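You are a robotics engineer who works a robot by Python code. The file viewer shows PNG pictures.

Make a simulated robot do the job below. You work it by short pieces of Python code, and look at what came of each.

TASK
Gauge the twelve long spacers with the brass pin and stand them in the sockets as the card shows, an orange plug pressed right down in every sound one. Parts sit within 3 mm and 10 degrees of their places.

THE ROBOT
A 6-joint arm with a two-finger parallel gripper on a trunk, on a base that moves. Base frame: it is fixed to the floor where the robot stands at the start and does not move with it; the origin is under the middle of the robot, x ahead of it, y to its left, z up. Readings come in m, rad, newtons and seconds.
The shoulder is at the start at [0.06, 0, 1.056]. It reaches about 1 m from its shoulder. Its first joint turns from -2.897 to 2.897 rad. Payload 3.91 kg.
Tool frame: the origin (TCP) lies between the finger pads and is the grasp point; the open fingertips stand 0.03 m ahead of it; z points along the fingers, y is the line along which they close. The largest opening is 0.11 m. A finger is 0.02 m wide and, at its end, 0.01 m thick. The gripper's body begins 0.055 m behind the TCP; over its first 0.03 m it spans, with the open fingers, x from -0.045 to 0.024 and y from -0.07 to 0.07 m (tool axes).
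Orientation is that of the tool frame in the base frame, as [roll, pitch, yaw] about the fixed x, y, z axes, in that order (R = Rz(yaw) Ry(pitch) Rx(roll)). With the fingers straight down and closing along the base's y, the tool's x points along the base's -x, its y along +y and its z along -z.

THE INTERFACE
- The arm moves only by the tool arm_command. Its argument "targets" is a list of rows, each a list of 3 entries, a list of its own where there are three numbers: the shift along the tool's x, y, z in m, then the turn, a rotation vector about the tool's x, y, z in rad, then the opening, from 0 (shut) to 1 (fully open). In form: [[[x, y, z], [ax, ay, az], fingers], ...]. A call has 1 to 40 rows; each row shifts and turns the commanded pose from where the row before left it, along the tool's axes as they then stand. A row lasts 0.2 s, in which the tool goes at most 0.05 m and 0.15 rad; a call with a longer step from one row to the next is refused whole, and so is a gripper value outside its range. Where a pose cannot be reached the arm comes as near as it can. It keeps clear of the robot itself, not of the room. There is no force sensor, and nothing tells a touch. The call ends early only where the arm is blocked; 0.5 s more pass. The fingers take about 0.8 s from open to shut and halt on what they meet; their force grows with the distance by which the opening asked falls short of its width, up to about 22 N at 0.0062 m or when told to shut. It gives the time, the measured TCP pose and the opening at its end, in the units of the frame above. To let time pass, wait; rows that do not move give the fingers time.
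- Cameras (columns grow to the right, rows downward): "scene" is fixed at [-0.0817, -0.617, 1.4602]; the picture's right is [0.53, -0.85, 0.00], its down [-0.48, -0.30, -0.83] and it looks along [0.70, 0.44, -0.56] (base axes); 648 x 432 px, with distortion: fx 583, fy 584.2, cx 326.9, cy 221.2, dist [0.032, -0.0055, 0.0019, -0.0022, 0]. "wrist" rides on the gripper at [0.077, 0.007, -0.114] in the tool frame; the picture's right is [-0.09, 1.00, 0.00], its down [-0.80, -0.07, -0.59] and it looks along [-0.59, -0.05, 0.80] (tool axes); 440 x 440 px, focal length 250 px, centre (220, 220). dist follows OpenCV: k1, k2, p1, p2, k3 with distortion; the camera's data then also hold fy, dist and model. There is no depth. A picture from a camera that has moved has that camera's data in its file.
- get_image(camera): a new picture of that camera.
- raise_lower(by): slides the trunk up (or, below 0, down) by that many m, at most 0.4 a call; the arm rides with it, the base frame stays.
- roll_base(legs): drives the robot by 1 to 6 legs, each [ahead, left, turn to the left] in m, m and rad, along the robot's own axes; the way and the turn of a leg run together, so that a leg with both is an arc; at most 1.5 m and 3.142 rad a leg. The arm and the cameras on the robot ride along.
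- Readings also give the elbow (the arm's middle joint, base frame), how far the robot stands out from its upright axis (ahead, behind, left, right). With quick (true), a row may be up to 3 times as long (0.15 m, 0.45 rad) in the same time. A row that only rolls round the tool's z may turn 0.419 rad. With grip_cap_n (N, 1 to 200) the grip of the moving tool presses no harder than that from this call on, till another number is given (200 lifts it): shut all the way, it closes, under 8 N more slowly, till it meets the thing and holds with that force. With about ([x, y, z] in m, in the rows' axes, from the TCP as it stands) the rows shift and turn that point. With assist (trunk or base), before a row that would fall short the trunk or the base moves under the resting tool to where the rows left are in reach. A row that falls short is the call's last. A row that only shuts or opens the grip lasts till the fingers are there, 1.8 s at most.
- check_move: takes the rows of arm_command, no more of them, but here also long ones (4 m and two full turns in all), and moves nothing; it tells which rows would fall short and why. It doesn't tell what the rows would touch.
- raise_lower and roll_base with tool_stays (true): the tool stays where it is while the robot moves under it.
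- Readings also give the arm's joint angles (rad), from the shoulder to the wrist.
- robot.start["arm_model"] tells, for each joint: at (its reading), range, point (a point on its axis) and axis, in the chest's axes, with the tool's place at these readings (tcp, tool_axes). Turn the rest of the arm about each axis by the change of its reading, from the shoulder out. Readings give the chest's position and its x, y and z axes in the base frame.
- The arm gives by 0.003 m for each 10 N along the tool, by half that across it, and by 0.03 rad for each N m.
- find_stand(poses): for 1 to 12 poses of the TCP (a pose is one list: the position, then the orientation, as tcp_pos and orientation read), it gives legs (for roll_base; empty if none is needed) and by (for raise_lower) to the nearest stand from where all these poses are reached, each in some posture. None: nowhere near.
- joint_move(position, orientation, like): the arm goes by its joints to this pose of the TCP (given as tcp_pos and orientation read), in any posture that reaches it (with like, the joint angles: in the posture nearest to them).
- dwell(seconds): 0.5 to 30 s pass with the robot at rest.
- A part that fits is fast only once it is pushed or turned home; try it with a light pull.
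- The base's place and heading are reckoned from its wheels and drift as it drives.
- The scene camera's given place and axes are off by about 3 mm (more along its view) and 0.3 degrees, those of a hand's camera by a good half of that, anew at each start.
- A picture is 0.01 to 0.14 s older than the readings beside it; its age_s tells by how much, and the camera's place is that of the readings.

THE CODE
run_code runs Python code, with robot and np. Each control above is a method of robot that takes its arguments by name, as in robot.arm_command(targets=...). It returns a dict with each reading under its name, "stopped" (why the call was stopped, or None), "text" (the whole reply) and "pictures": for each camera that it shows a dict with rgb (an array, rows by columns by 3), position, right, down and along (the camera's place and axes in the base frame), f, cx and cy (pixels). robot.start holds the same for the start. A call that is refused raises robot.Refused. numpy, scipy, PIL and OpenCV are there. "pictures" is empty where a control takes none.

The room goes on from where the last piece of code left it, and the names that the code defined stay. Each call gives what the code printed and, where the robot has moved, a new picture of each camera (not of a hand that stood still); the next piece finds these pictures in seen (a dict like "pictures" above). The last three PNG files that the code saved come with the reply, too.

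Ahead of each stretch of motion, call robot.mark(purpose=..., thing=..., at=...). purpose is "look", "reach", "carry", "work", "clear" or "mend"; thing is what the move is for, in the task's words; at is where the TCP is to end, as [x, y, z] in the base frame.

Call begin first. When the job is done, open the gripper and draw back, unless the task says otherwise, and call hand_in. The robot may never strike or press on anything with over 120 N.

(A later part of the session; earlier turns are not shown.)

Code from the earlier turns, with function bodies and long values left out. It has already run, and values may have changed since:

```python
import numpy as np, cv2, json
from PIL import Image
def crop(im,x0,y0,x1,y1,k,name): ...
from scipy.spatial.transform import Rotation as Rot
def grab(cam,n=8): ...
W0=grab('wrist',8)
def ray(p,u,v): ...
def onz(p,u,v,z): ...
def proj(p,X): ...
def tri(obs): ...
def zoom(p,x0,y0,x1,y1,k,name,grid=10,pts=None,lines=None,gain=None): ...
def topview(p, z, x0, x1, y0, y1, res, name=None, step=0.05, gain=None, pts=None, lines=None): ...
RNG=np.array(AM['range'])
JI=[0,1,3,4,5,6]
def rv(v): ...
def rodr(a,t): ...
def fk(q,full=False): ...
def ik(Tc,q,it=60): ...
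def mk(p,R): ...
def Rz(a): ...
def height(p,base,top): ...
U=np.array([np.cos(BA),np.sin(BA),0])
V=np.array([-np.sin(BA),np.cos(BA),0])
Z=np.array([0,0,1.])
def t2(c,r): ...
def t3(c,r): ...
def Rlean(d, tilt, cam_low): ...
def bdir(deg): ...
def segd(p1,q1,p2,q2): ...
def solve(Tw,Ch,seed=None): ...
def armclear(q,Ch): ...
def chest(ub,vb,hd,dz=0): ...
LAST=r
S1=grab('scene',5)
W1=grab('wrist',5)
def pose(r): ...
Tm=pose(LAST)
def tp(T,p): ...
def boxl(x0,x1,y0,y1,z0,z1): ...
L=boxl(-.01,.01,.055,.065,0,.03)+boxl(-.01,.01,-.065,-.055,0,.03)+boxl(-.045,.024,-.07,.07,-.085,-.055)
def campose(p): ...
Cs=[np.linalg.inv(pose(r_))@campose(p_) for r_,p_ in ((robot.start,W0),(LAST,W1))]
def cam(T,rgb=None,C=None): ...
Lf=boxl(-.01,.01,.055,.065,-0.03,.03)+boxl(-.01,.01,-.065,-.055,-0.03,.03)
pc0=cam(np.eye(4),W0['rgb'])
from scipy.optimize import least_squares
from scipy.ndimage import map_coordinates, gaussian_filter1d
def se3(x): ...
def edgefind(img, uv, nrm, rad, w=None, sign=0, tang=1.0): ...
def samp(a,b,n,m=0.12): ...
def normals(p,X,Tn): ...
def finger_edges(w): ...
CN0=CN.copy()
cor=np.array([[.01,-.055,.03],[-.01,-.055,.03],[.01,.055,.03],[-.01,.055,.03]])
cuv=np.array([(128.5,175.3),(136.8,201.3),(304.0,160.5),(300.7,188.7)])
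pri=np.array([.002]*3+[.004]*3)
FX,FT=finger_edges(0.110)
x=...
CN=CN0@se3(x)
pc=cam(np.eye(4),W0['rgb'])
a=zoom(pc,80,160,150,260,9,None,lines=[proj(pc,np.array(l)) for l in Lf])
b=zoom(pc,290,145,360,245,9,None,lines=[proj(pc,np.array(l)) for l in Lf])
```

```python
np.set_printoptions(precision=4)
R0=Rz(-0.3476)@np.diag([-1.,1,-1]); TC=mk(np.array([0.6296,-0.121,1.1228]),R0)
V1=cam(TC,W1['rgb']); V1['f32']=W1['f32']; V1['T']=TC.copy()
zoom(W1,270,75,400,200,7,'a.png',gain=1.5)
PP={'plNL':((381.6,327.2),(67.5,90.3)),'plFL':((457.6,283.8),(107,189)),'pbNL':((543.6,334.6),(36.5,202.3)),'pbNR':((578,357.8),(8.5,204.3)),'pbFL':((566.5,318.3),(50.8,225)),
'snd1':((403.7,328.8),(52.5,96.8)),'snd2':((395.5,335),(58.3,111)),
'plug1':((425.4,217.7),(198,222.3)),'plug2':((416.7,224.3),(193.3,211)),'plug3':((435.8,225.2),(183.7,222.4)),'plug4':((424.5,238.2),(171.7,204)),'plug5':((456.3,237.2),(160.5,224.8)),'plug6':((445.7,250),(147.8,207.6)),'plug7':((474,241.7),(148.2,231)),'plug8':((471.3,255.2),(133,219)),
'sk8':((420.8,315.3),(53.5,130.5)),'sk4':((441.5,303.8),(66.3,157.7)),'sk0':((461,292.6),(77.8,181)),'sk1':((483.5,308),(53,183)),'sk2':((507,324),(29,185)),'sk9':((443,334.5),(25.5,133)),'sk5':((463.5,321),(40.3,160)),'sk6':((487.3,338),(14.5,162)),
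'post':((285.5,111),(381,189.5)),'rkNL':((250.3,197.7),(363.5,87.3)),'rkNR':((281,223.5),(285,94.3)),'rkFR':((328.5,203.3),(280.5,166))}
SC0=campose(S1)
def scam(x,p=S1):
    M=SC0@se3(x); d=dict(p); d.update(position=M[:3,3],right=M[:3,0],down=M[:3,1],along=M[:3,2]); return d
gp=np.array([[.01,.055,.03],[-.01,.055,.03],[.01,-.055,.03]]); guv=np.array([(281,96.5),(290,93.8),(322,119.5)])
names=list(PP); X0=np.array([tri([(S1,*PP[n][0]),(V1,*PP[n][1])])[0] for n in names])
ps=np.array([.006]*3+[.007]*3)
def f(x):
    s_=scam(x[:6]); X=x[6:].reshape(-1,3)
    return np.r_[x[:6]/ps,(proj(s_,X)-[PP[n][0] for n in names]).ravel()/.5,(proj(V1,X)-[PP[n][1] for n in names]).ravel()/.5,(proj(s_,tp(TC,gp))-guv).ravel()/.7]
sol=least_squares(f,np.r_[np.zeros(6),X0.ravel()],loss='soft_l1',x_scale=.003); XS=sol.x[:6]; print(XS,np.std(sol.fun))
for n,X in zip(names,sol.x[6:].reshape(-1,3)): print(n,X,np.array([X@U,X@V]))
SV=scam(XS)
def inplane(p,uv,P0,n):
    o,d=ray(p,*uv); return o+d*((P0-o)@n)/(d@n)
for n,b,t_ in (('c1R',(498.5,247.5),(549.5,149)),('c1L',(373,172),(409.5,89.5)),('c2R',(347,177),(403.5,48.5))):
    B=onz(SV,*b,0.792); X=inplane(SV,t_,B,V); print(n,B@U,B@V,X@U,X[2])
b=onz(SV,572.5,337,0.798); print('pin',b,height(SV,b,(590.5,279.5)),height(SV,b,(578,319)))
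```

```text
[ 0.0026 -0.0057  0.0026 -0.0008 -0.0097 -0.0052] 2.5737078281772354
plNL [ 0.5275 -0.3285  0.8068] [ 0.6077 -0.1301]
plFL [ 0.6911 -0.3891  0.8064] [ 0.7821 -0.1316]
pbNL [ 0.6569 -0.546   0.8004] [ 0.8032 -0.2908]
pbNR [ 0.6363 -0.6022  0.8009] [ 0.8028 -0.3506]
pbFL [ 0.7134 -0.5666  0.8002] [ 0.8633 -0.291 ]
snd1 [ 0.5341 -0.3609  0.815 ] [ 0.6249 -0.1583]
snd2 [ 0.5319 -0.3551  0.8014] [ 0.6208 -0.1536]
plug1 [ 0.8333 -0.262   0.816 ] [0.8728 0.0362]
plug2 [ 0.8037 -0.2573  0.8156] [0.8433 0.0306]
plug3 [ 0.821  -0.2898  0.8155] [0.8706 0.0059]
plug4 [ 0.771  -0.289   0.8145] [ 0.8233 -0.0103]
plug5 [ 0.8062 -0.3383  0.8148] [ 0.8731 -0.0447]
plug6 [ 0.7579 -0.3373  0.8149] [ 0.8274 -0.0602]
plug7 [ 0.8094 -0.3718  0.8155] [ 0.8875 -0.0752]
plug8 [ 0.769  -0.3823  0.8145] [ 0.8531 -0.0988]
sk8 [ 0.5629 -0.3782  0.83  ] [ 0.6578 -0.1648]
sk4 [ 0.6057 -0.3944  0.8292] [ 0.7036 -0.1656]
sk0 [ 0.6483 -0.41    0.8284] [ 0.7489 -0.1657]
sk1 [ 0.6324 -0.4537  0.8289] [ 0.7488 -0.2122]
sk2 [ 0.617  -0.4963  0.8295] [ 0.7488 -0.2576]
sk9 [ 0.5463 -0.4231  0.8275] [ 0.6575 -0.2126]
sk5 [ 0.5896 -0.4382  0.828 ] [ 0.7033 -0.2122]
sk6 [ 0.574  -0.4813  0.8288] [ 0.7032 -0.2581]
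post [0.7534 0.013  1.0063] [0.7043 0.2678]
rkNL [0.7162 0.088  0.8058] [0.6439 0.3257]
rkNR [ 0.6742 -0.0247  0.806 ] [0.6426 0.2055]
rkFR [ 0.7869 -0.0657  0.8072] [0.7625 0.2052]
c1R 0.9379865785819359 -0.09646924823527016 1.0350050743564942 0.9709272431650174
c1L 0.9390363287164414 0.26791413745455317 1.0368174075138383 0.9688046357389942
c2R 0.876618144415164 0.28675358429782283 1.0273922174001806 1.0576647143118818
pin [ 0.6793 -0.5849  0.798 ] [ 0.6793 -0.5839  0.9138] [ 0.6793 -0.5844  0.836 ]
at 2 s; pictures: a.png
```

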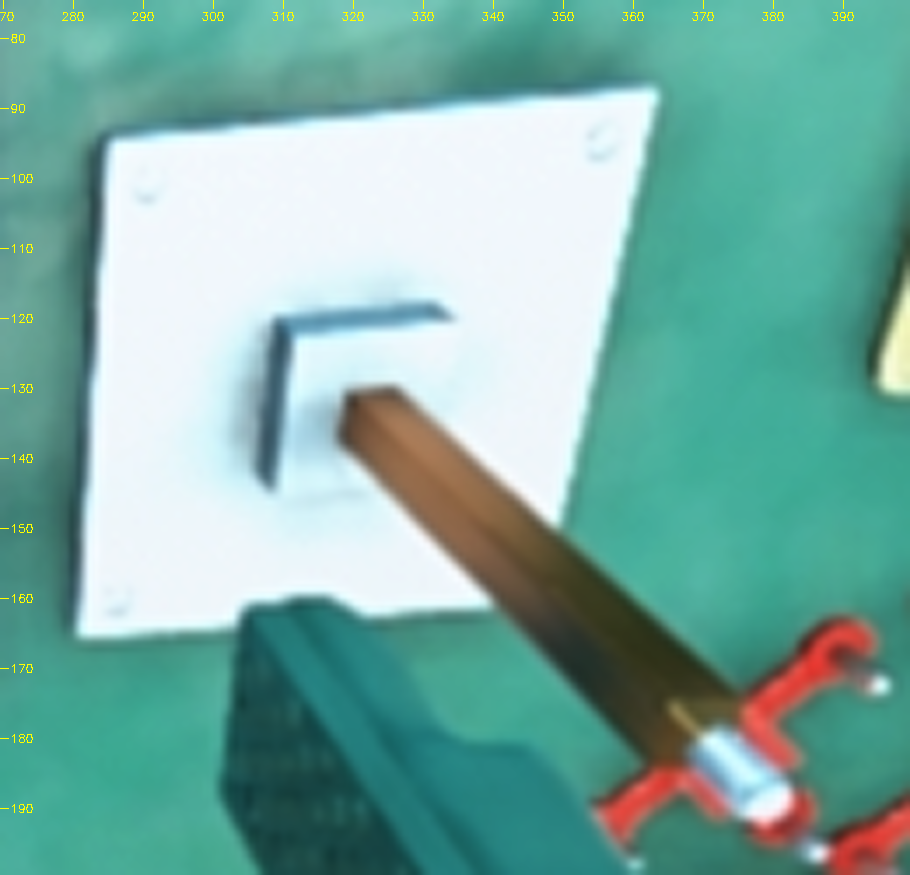

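```python
BA=np.radians(-19.95); U=np.array([np.cos(BA),np.sin(BA),0]); V=np.array([-np.sin(BA),np.cos(BA),0])
def B(u,v,z): return u*U+v*V+z*Z
def uvz(X): X=np.array(X); return np.stack([X@U,X@V,X[...,2]],-1)
rawW={12:((165,295),(360,292)),8:((617,270),(420,228)),4:((918,178),(715,190)),11:((413,422),(222,432)),7:((490,392),(678,413)),3:((768,342),(950,380)),10:((267,578),(447,572)),6:((518,558),(695,552)),2:((730,562),(907,562)),9:((250,720),(420,720)),5:((615,703),(455,720)),1:((953,675),(785,670))}
SPC={}
for k,(m,s_) in rawW.items():
    m,s_=[onz(V1,95+q[0]/6-.42,55+q[1]/6-.42,0.807) for q in (m,s_)]; a=m-s_; L_=np.linalg.norm(a)
    SPC[k]=np.r_[m,np.degrees(np.arctan2(a@V,a@U))%360]; print(k,uvz(m),round(SPC[k][3],1),round(L_,4))
# state: fingertip centre (3), psi (deg, bench azimuth of camera side), theta (deg, + = camera low), phi (deg, roll about camera-side direction)
def s2T(s):
    d=bdir(s[3]); R=rodr(d,np.radians(s[5]))@Rlean(d,np.radians(s[4]),True)
    return mk(np.array(s[:3])-0.03*R[:,2],R)
def St(P,psi,th,phi=0): return np.r_[P,psi,th,phi]
CUR=St(TC[:3,3]+0.03*TC[:3,2],180+np.degrees(-0.3476-BA),0); print(np.abs(s2T(CUR)-TC).max())
GRIP=1.0
def dT(a,b):
    D=np.linalg.inv(a)@b; return D[:3,3],Rot.from_matrix(D[:3,:3]).as_rotvec()
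def plan(wps,s0=None,g0=None,sm=1.2):
    s=(CUR if s0 is None else s0).copy(); g=GRIP if g0 is None else g0; S=[s];G=[g]
    for w in wps:
        s1=np.array(w[0],float); v=w[1] if len(w)>1 else 1
        if len(w)>2 and w[2] is not None: g=w[2]
        Ts=[s2T(s+(s1-s)*t) for t in np.linspace(0,1,9)]; ds=[dT(a,b) for a,b in zip(Ts[:-1],Ts[1:])]
        c=8*max(max(np.linalg.norm(d[0]) for d in ds)/0.047,max(np.linalg.norm(d[1]) for d in ds)/0.143)/v
        n=max(1,int(np.ceil(c*10)))
        S+=[s+(s1-s)*t for t in np.arange(1,n+1)/n]; G+=[g]*n; s=s1
    S=np.array(S); h=int(sm*10/2*1.5)
    k=np.hanning(2*h+3)[1:-1]; k/=k.sum()
    Sp=np.vstack([np.repeat(S[:1],2*h,0),S,np.repeat(S[-1:],2*h,0)])
    Sm=np.stack([np.convolve(Sp[:,i],k,'valid') for i in range(6)],1)
    Gp=np.r_[[G[1]]*(h+1),G[1:],[G[-1]]*h]
    n=int(np.ceil((len(Sm)-1)/10)); ti=np.linspace(0,len(Sm)-1,n+1)[1:]
    out=np.stack([np.interp(ti,np.arange(len(Sm)),Sm[:,i]) for i in range(6)],1); out[-1]=S[-1]
    return out,[float(Gp[int(round(t))]) for t in ti]
def torows(S,G,s0=None):
    T=s2T(CUR if s0 is None else s0);rows=[]
    for s,g in zip(S,G):
        T1=s2T(s);a,b=dT(T,T1);rows.append([[float(x) for x in a],[float(x) for x in b],g]);T=T1
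    return rows
SOCK={}
for r_ in range(3):
    for c_ in range(4): SOCK[(r_,c_)]=B(0.6575+0.0457*r_,[-0.166,-0.212,-0.258,-0.322][c_],0.829)
STAND={}; PININ=True; PINP=np.array([0.6793,-0.5845,0.914]); ZT=0.795
def obst(P):
    Q=uvz(P);u,v,z=Q.T; D={}
    def box(u0,u1,v0,v1,z1): 
        d=np.stack([np.maximum(u0-u,u-u1),np.maximum(v0-v,v-v1),z-z1],1); return np.linalg.norm(np.maximum(d,0),axis=1)+np.minimum(d.max(1),0)
    def cyl(c,r,z1):
        d=np.stack([np.linalg.norm(P[:,:2]-c[:2],axis=1)-r,z-z1],1); return np.linalg.norm(np.maximum(d,0),axis=1)+np.minimum(d.max(1),0)
    D['table']=box(.565,1.1,-.41,.72,ZT); D['tray']=box(.605,.80,-.075,.18,.818); D['plate']=box(.607,.783,-.36,-.13,.807)
    D['rack']=np.minimum(box(.642,.763,.205,.326,.807),box(.683,.723,.246,.286,.828)); D['post']=cyl(np.array([.7534,.013]),.009,1.007)
    D['parts']=box(.59,.98,.30,.7,.86); D['plugs']=box(.81,.90,-.135,.05,.816)
    D['sock']=np.min([cyl(c,.017,.829) for c in SOCK.values()],0)
    if STAND: D['stand']=np.min([cyl(SOCK[k],.0105,.863) for k in STAND],0)
    D['pin']=cyl(PINP,.012,.914 if PININ else .837)
    for n,(u0,u1,z1,v0,v1) in dict(c1=(.938,1.036,.971,-.097,.268),c2=(.876,1.028,1.058,.286,.71)).items():
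        e=np.array([u1-u0,z1-ZT]); t=np.clip(((u-u0)*e[0]+(z-ZT)*e[1])/(e@e),0,1)
        D[n]=np.sqrt((u-u0-t*e[0])**2+(z-ZT-t*e[1])**2+np.maximum(0,np.maximum(v0-v,v-v1))**2)
    D['wall']=1.08-u
    return D
def boxpts(x0,x1,y0,y1,z0,z1,st=0.008):
    g=np.meshgrid(*[np.linspace(a,b,max(2,int(np.ceil((b-a)/st))+1)) for a,b in((x0,x1),(y0,y1),(z0,z1))],indexing='ij')
    P=np.stack([q.ravel() for q in g],1); k=np.isclose(P[:,0],x0)|np.isclose(P[:,0],x1)|np.isclose(P[:,1],y0)|np.isclose(P[:,1],y1)|np.isclose(P[:,2],z0)|np.isclose(P[:,2],z1)
    return P[k]
HP={'body':boxpts(-.026,.026,-.07,.07,-.105,-.055),'back':boxpts(-.045,-.024,-.07,.07,-.105,-.055),'cam':tp(CN,boxpts(-.016,.016,-.014,.014,-.027,.003))}
CH=mk(np.array([0.1272,-0.1432,1.0566]),Rz(-0.3476)); QNOW=np.array(LAST['joint angles'])
def clear(s,q):
    T=s2T(s); q,e=ik(np.linalg.inv(CH)@T,q); out={}
    _,ps,ax=fk(q,True); ps=tp(CH,ps); ax=ax@CH[:3,:3].T; wc=ps[3]+ax[3]*((ps[4]-ps[3])@ax[3])
    ln=lambda a,b:a+np.linspace(0,1,12)[:,None]*(b-a)
    parts={k:(tp(T,P),0) for k,P in HP.items()}
    parts['wrist']=(ln(tp(T,[0,0,-.14])[0],ps[4]),.045); parts['fore']=(np.vstack([ln(ps[3],wc),ln(wc,ps[4])]),.055)
    for k,(P,r_) in parts.items():
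        for n,d in obst(P).items(): out[k+'/'+n]=d.min()-r_
    return q,e,out
def check(S,q=None,show=True,lim=0.025):
    q=QNOW.copy() if q is None else q; best={};Q=[q];E=0
    for s in S:
        q,e,o=clear(s,q);Q.append(q);E=max(E,e)
        for k,v in o.items(): best[k]=min(best.get(k,9),v)
    Q=np.array(Q); mg=np.minimum(Q-RNG[:,0],RNG[:,1]-Q)[:,JI].min(0)
    if show: print('rows',len(S),'ikerr %.4f'%E,'limit margin %.2f'%mg.min(),'min q6 %.2f'%Q[:,5].min(),'max dq %.2f'%np.abs(np.diff(Q,axis=0)).max(),'qend',np.round(q,2),{k:round(float(v),3) for k,v in sorted(best.items(),key=lambda t:t[1]) if v<lim})
    return q,best,mg.min()
LOG=[]
def run(S,G,**kw):
    global CUR,GRIP,LAST,QNOW
    rows=torows(S,G)
    for i in range(0,len(rows),40):
        r=robot.arm_command(targets=rows[i:i+40],**kw); LAST=r; j=min(i+40,len(rows))-1; CUR=np.array(S[j]); GRIP=G[j]; QNOW=np.array(r['joint angles'])
        Tm=pose(r);Tc=s2T(CUR); dp=uvz(Tm[:3,3]-Tc[:3,3]); dr=uvz(Rot.from_matrix(Tm[:3,:3]@Tc[:3,:3].T).as_rotvec())
        LOG.append((CUR.copy(),Tm,r['width'],r['t'],QNOW.copy(),r['chest position']))
        print('t',r['t'],'stop',r['stopped'],'dp mm',np.round(dp*1e3,1),'dr mrad',np.round(dr*1e3,1),'w',r['width'],'chest z',r['chest position'][2])
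        if r['stopped']: print(r['text']); raise RuntimeError('stopped')
    return r
def go(wps,sm=1.2,**kw):
    S,G=plan(wps,sm=sm); return run(S,G,**kw)
def graspS(k,th=45,off=0.016,dz=0.0):
    m=SPC[k]; return St(m[:3]-off*bdir(m[3])+dz*Z,m[3],th)
g=graspS(9); pre=g.copy(); pre[2]+=0.055
S,G=plan([(pre,0.9,0.03/0.11)]); q,_,_=check(S); check([g],q)
print(robot.check_move(targets=torows(S,G))['text'])
```

```text
12 [ 0.6335 -0.0508  0.807 ] 265.8 0.0517
8 [0.6378 0.0692 0.807 ] 73.8 0.0514
4 [0.6231 0.1485 0.807 ] 88.0 0.0518
11 [0.6714 0.0073 0.807 ] 87.9 0.0536
7 [0.6653 0.0302 0.807 ] 258.8 0.0518
3 [0.6591 0.1074 0.807 ] 253.9 0.0509
10 [ 0.7118 -0.0456  0.807 ] 266.9 0.0534
6 [0.7123 0.0294 0.807 ] 266.9 0.0521
2 [0.719  0.0913 0.807 ] 265.0 0.0522
9 [ 0.7566 -0.0638  0.807 ] 264.9 0.0534
5 [0.761  0.0513 0.807 ] 91.5 0.0509
1 [0.7609 0.1566 0.807 ] 83.1 0.052
3.3306690738754696e-16
rows 15 ikerr 0.0000 limit margin 0.71 min q6 0.59 max dq 0.34 qend [ 0.16  0.97  0.    1.33  0.9   1.12 -2.16] {}
rows 1 ikerr 0.0000 limit margin 0.76 min q6 1.07 max dq 0.11 qend [ 0.16  1.08  0.    1.31  0.93  1.07 -2.24] {'cam/sock': 0.01}
every row is in reach
at 2 s; pictures: scene, wrist
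```

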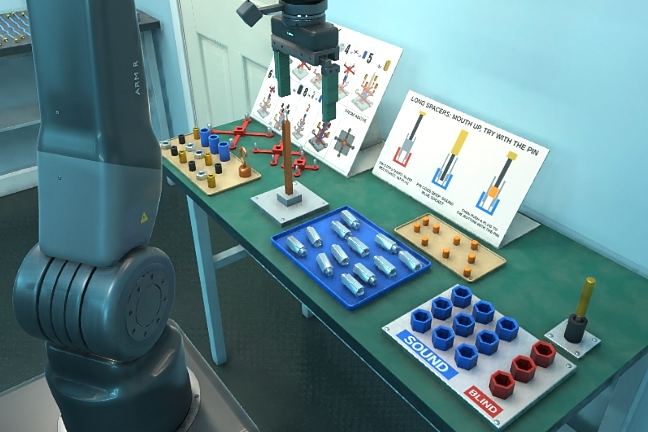

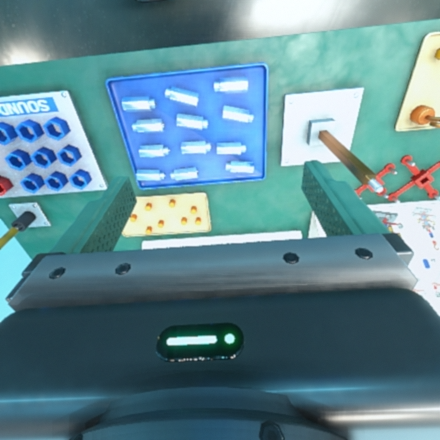

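```python
VIEWS=[V1]
def look(n=3):
    W=grab('wrist',n); T=s2T(CUR); v=cam(T,W['rgb']); v['f32']=W['f32']; v['T']=T; v['Tm']=pose(LAST); v['w']=LAST['width']; v['Cm']=campose(W); v['s']=CUR.copy(); VIEWS.append(v); return v
g=graspS(9,42); pre=g.copy(); pre[2]+=0.05
robot.mark(purpose="reach",thing="long spacer",at=[float(x) for x in s2T(g)[:3,3]])
go([(pre,0.9,0.03/0.11)])
v=look(); S2=grab('scene',3)
zoom(v,90,40,370,240,4,'a.png',grid=20)
```

```text
t 6.2 stop None dp mm [-1.  -1.4  0.8] dr mrad [-0.7  4.2 -0.4] w 0.0297 chest z 1.0564
at 6 s; pictures: scene, wrist, a.png
```

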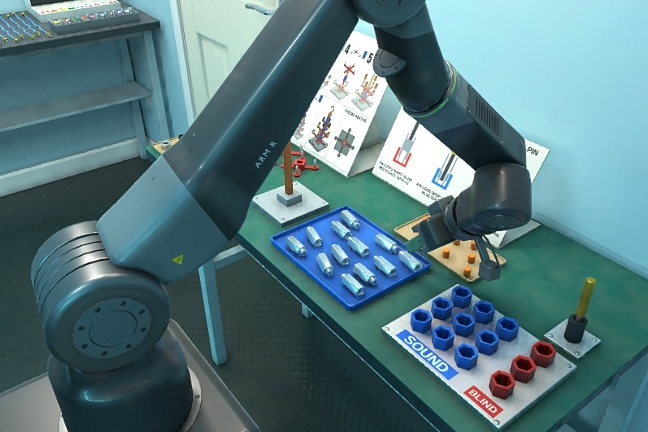

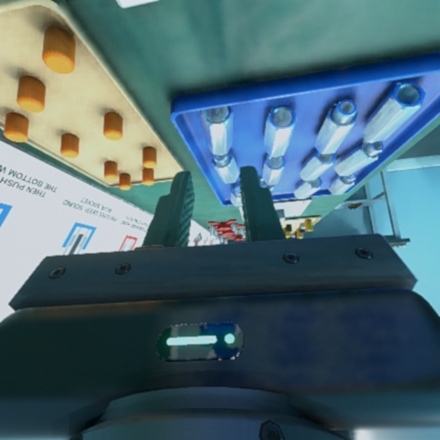

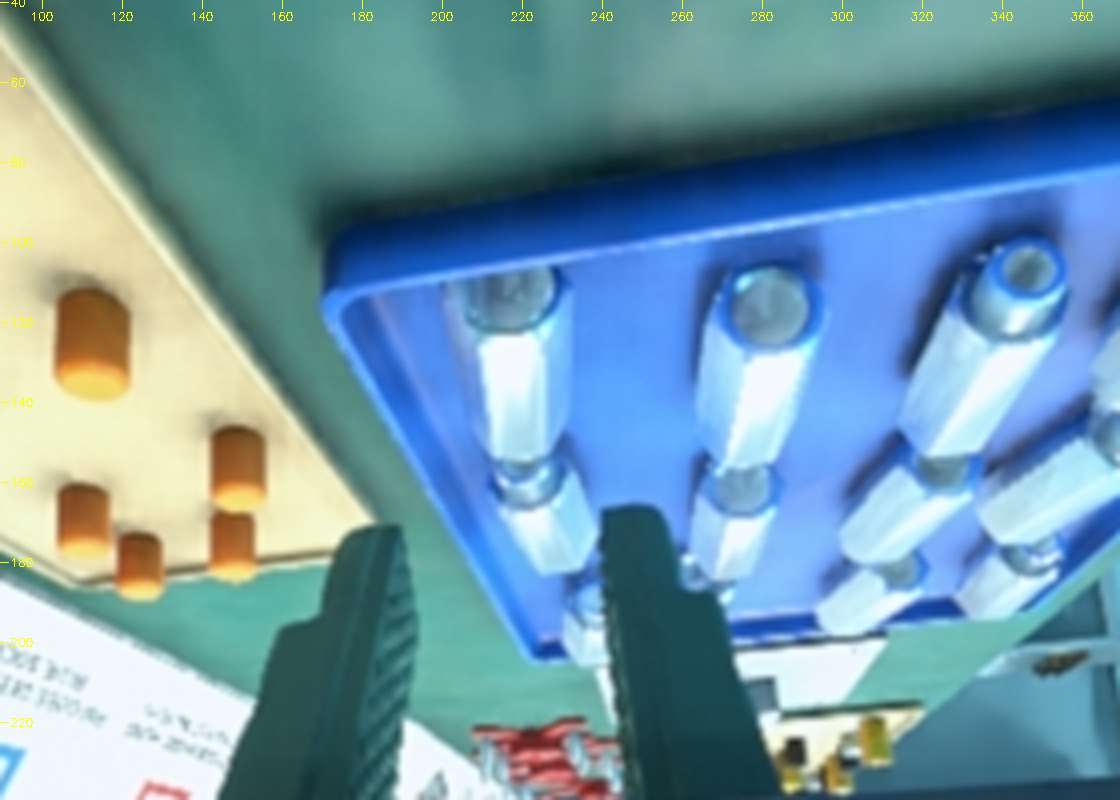

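```python
V2=VIEWS[-1]
zoom(V2,195,90,305,185,10,'a.png',grid=5)
zoom(V2,305,70,435,175,9,'b.png',grid=5)
T=V2['T']; SV2=scam(XS,S2)
L=boxl(-.01,.01,.015,.025,0,.03)+boxl(-.01,.01,-.025,-.015,0,.03)+boxl(-.045,.024,-.07,.07,-.085,-.055)
_,ps,ax=fk(QNOW,True)
zoom(S2,385,90,555,295,6,'c.png',gain=.6,lines=[proj(SV2,tp(T,l)) for l in L]+[proj(SV2,tp(T@CN,l)) for l in boxl(-.016,.016,-.014,.014,-.027,.003)],pts=proj(SV2,tp(CH,ps)))
```

```text
at 6 s; pictures: a.png, b.png, c.png
```

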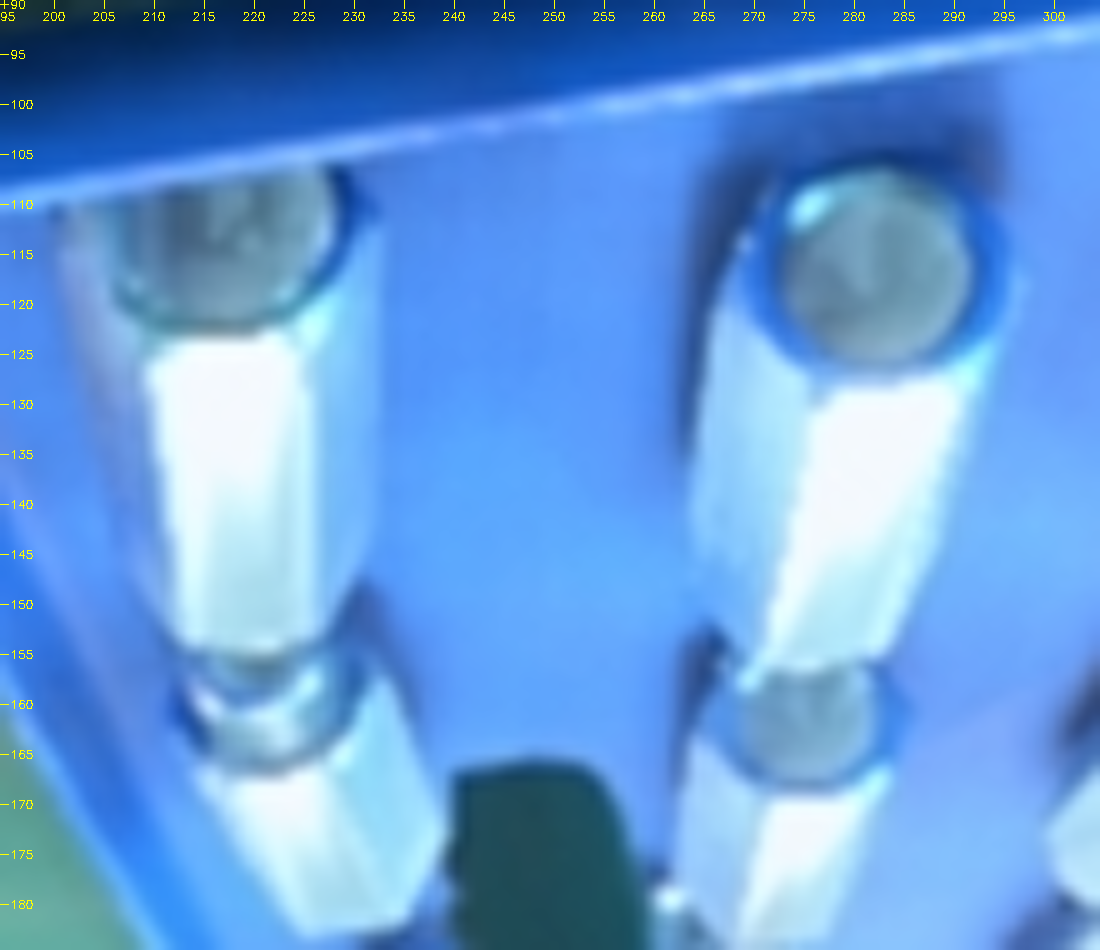

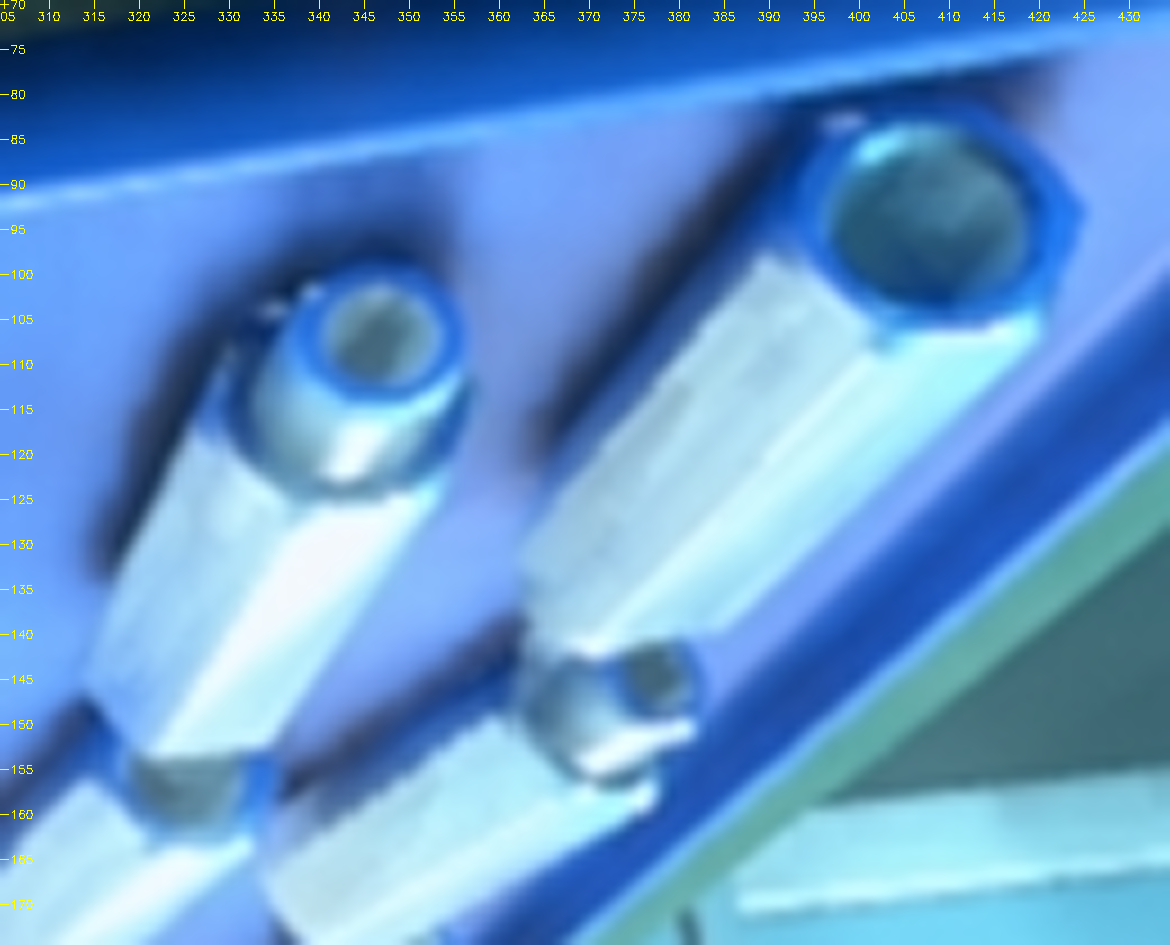

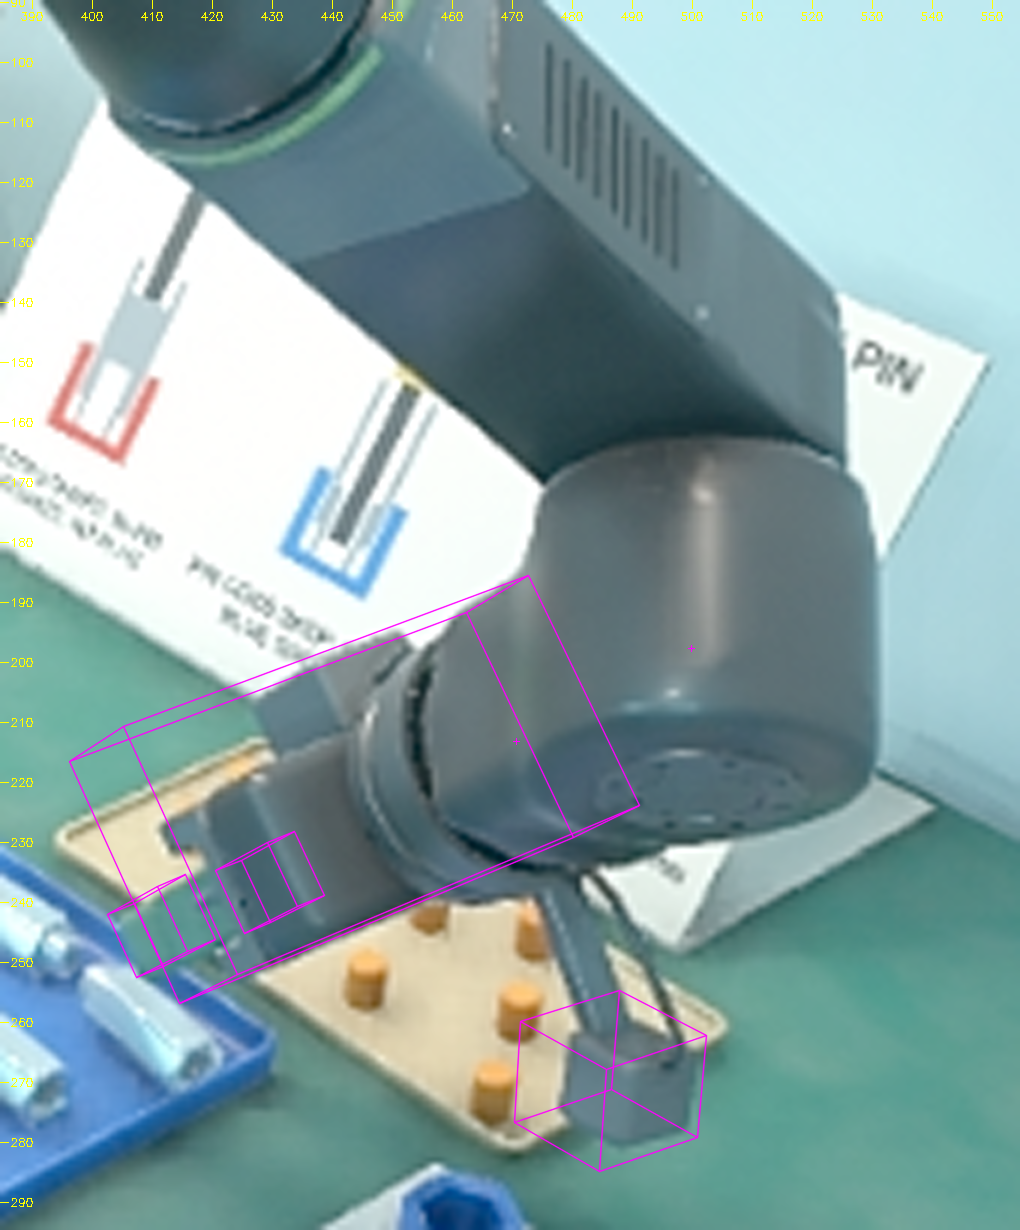

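```python
def circ(c,e1,e2,r,n,a0=0,a1=2*np.pi):
    t=np.linspace(a0,a1,n,endpoint=False)+(a1-a0)/n/2
    return c+r*(np.cos(t)[:,None]*e1+np.sin(t)[:,None]*e2), -np.sin(t)[:,None]*e1+np.cos(t)[:,None]*e2
DIM=dict(af=.018,lh=.044,ls=.009,rs=.006,rb=.0065,rsb=.004)
def cat(E): return np.vstack([e[0] for e in E]),np.vstack([e[1] for e in E])
def sp_local(d):
    # frame: origin mouth centre, x = toward the mouth, z = up when lying. returns points, tangents, adjacent face normals, tags
    R=d['af']/np.sqrt(3); ex,ey,ez=np.eye(3); E=[];N=[];tag=[]
    vx=lambda i:R*np.array([0,np.cos(i*np.pi/3),np.sin(i*np.pi/3)]); fn=lambda i:np.array([0,np.cos((i+.5)*np.pi/3),np.sin((i+.5)*np.pi/3)])
    def add(e,n1,n2,t): E.append(e);N.extend([(n1,n2)]*len(e[0]));tag.extend([t]*len(e[0]))
    for i in range(6): add(samp(vx(i),vx(i)-d['lh']*ex,8,.1),fn(i-1),fn(i),'L%d'%i)
    for i in range(6):
        add(samp(vx(i),vx(i+1),3,.3),fn(i),ex,'M%d'%i); add(samp(vx(i)-d['lh']*ex,vx(i+1)-d['lh']*ex,3,.3),fn(i),-ex,'S%d'%i)
    add(circ(0*ex,ey,ez,d['rb'],20),ex,ex,'bore')
    add(circ(-(d['lh']+d['ls'])*ex,ey,ez,d['rsb'],12),-ex,-ex,'sbore')
    e=circ(-(d['lh']+d['ls'])*ex,ey,ez,d['rs'],6,.3,np.pi-.3); add(e,-ex,ez,'stub')
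    X,Tn=cat(E); return X,Tn,np.array(N),np.array(tag)
def spT(m): a=bdir(m[3]); return mk(np.array(m[:3]),np.stack([a,np.cross(Z,a),Z],1))
def hit_convex(o,X,Tobj,planes):
    Ti=np.linalg.inv(Tobj); o=tp(Ti,o)[0]; D=tp(Ti,X)-o; t0=np.zeros(len(X)); t1=np.full(len(X),0.995)
    for n,c in planes:
        n=np.array(n,float); den=D@n; num=c-o@n; t=num/np.where(np.abs(den)<1e-12,1e-12,den)
        t0=np.where(den<0,np.maximum(t0,t),t0); t1=np.where(den>=0,np.minimum(t1,t),t1)
    return t0<t1
def boxpl(x0,x1,y0,y1,z0,z1): return [((1,0,0),x1),((-1,0,0),-x0),((0,1,0),y1),((0,-1,0),-y0),((0,0,1),z1),((0,0,-1),-z0)]
def hexpl(ap,x0,x1): return [((0,np.cos((i+.5)*np.pi/3),np.sin((i+.5)*np.pi/3)),ap) for i in range(6)]+[((1,0,0),x1),((-1,0,0),-x0)]
TB=mk(np.zeros(3),np.stack([U,V,Z],1))
def hand_occ(v,X,m=.0015):
    o=v['position']; w=v['w']/2; T=v['T']
    h=hit_convex(o,X,T,boxpl(-.03,.026,-.07,.07,-.11,-.053))
    for s_ in (1,-1):
        for th,z1 in((.010,.03),(.015,.008)):
            a,b=sorted((s_*(w-m),s_*(w+th+m))); h|=hit_convex(o,X,T,boxpl(-.01-m,.01+m,a,b,-.06,z1+m))
    return h
def inimg(v,X):
    uv=proj(v,X); H,W_=v['rgb'].shape[:2]
    return ((X-v['position'])@v['along']>0.02)&(uv[:,0]>4)&(uv[:,0]<W_-5)&(uv[:,1]>4)&(uv[:,1]<H-5)
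TRAY=[.606,.79,-.073,.176,.811]
def tray_occ(o,X):
    u0,u1,v0,v1,z1=TRAY; h=np.zeros(len(X),bool)
    for b in ((u0-.004,u0+.002,v0,v1),(u1-.002,u1+.004,v0,v1),(u0,u1,v0-.004,v0+.002),(u0,u1,v1-.002,v1+.004)): h|=hit_convex(o,X,TB,boxpl(*b,.79,z1+.002))
    return h
def sp_vis(v,k,lying,d=None):
    d=d or DIM; X,Tn,N,tag=sp_local(d); T=spT(SPC[k]); Xw=tp(T,X); o=tp(np.linalg.inv(T),v['position'])[0]; vd=o-X; vd/=np.linalg.norm(vd,axis=1)[:,None]
    c1=(N[:,0]*vd).sum(1); c2=(N[:,1]*vd).sum(1)
    vis=(np.maximum(c1,c2)>0.25)&~((np.minimum(c1,c2)>0)&(np.minimum(c1,c2)<0.15))&(X[:,2]>-d['af']/2+.001)
    vis&=~hit_convex(v['position'],Xw,T,hexpl(d['af']/2-.0003,-d['lh']+.0003,-.0003))
    st=np.array([t in('stub','sbore') for t in tag]); vis&=st|~hit_convex(v['position'],Xw,T,hexpl(d['rs']+.0005,-d['lh']-d['ls'],-d['lh']))
    for j in lying:
        if j!=k: vis&=~hit_convex(v['position'],Xw,spT(SPC[j]),hexpl(d['af']/2+.001,-d['lh']-d['ls'],.001))
    if 'w' in v: vis&=~hand_occ(v,Xw)
    vis&=inimg(v,Xw)&~tray_occ(v['position'],Xw)
    return vis,Xw,Tn@T[:3,:3].T,tag
V1['w']=.11; LYING=list(range(1,13))
def ovl(v,pts,box,k,name,**kw): return zoom(v,*box,k,name,pts=proj(v,pts),**kw)
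P=np.vstack([(lambda r:r[1][r[0]])(sp_vis(V2,k,LYING)) for k in LYING])
ovl(V2,P,(190,70,435,205),5,'a.png')
P=np.vstack([(lambda r:r[1][r[0]])(sp_vis(V1,k,LYING)) for k in LYING])
ovl(V1,P,(110,70,265,190),7,'b.png')
```

```text
at 6 s; pictures: a.png, b.png
```

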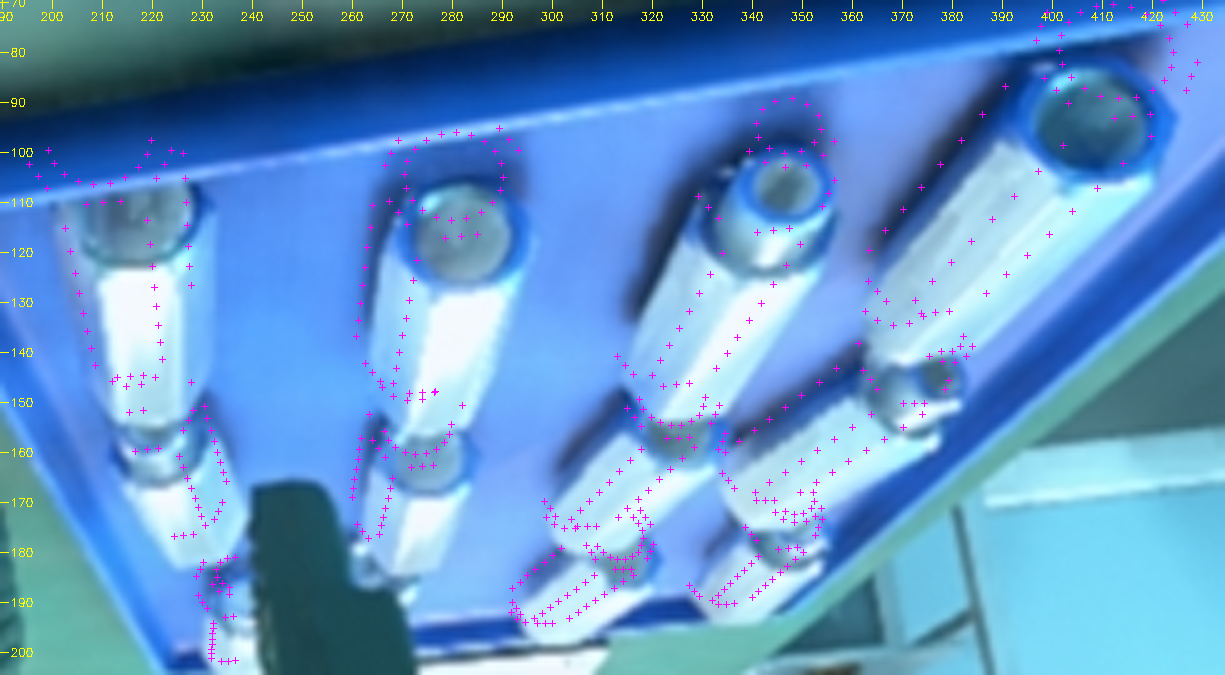

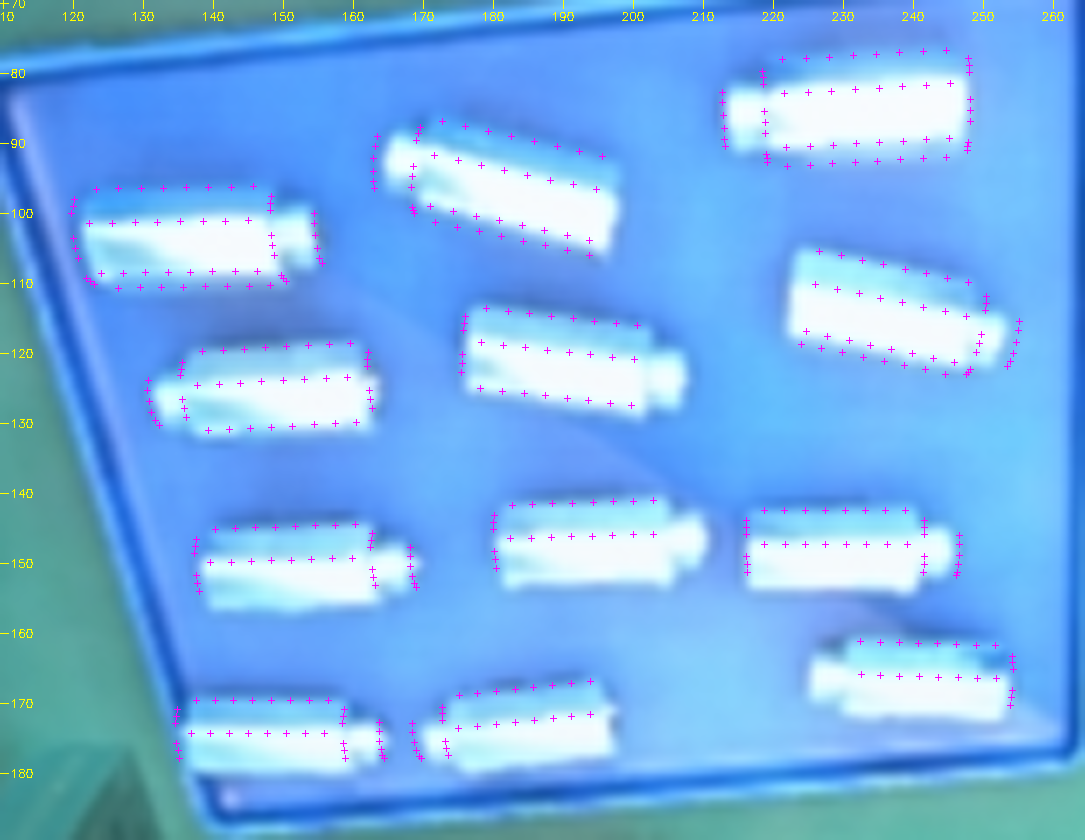

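```python
Xp=dict(zip(names,sol.x[6:].reshape(-1,3)))
zoom(V2,0,15,170,200,6,'a.png',pts=proj(V2,np.array([Xp['plug%d'%i] for i in range(1,9)])))
print(proj(V2,np.array([Xp['plug%d'%i] for i in range(1,9)])))
zoom(S1,275,200,435,312,8,'b.png')
zoom(S1,405,208,490,282,12,'c.png',grid=5)
```

```text
[[121.55   183.9898]
 [145.2617 178.7865]
 [106.7442 173.0533]
 [146.2896 158.8724]
 [ 64.3675 148.1925]
 [108.1997 128.9681]
 [  8.8903 130.3016]
 [ 22.1636  96.5936]]
at 6 s; pictures: a.png, b.png, c.png
```

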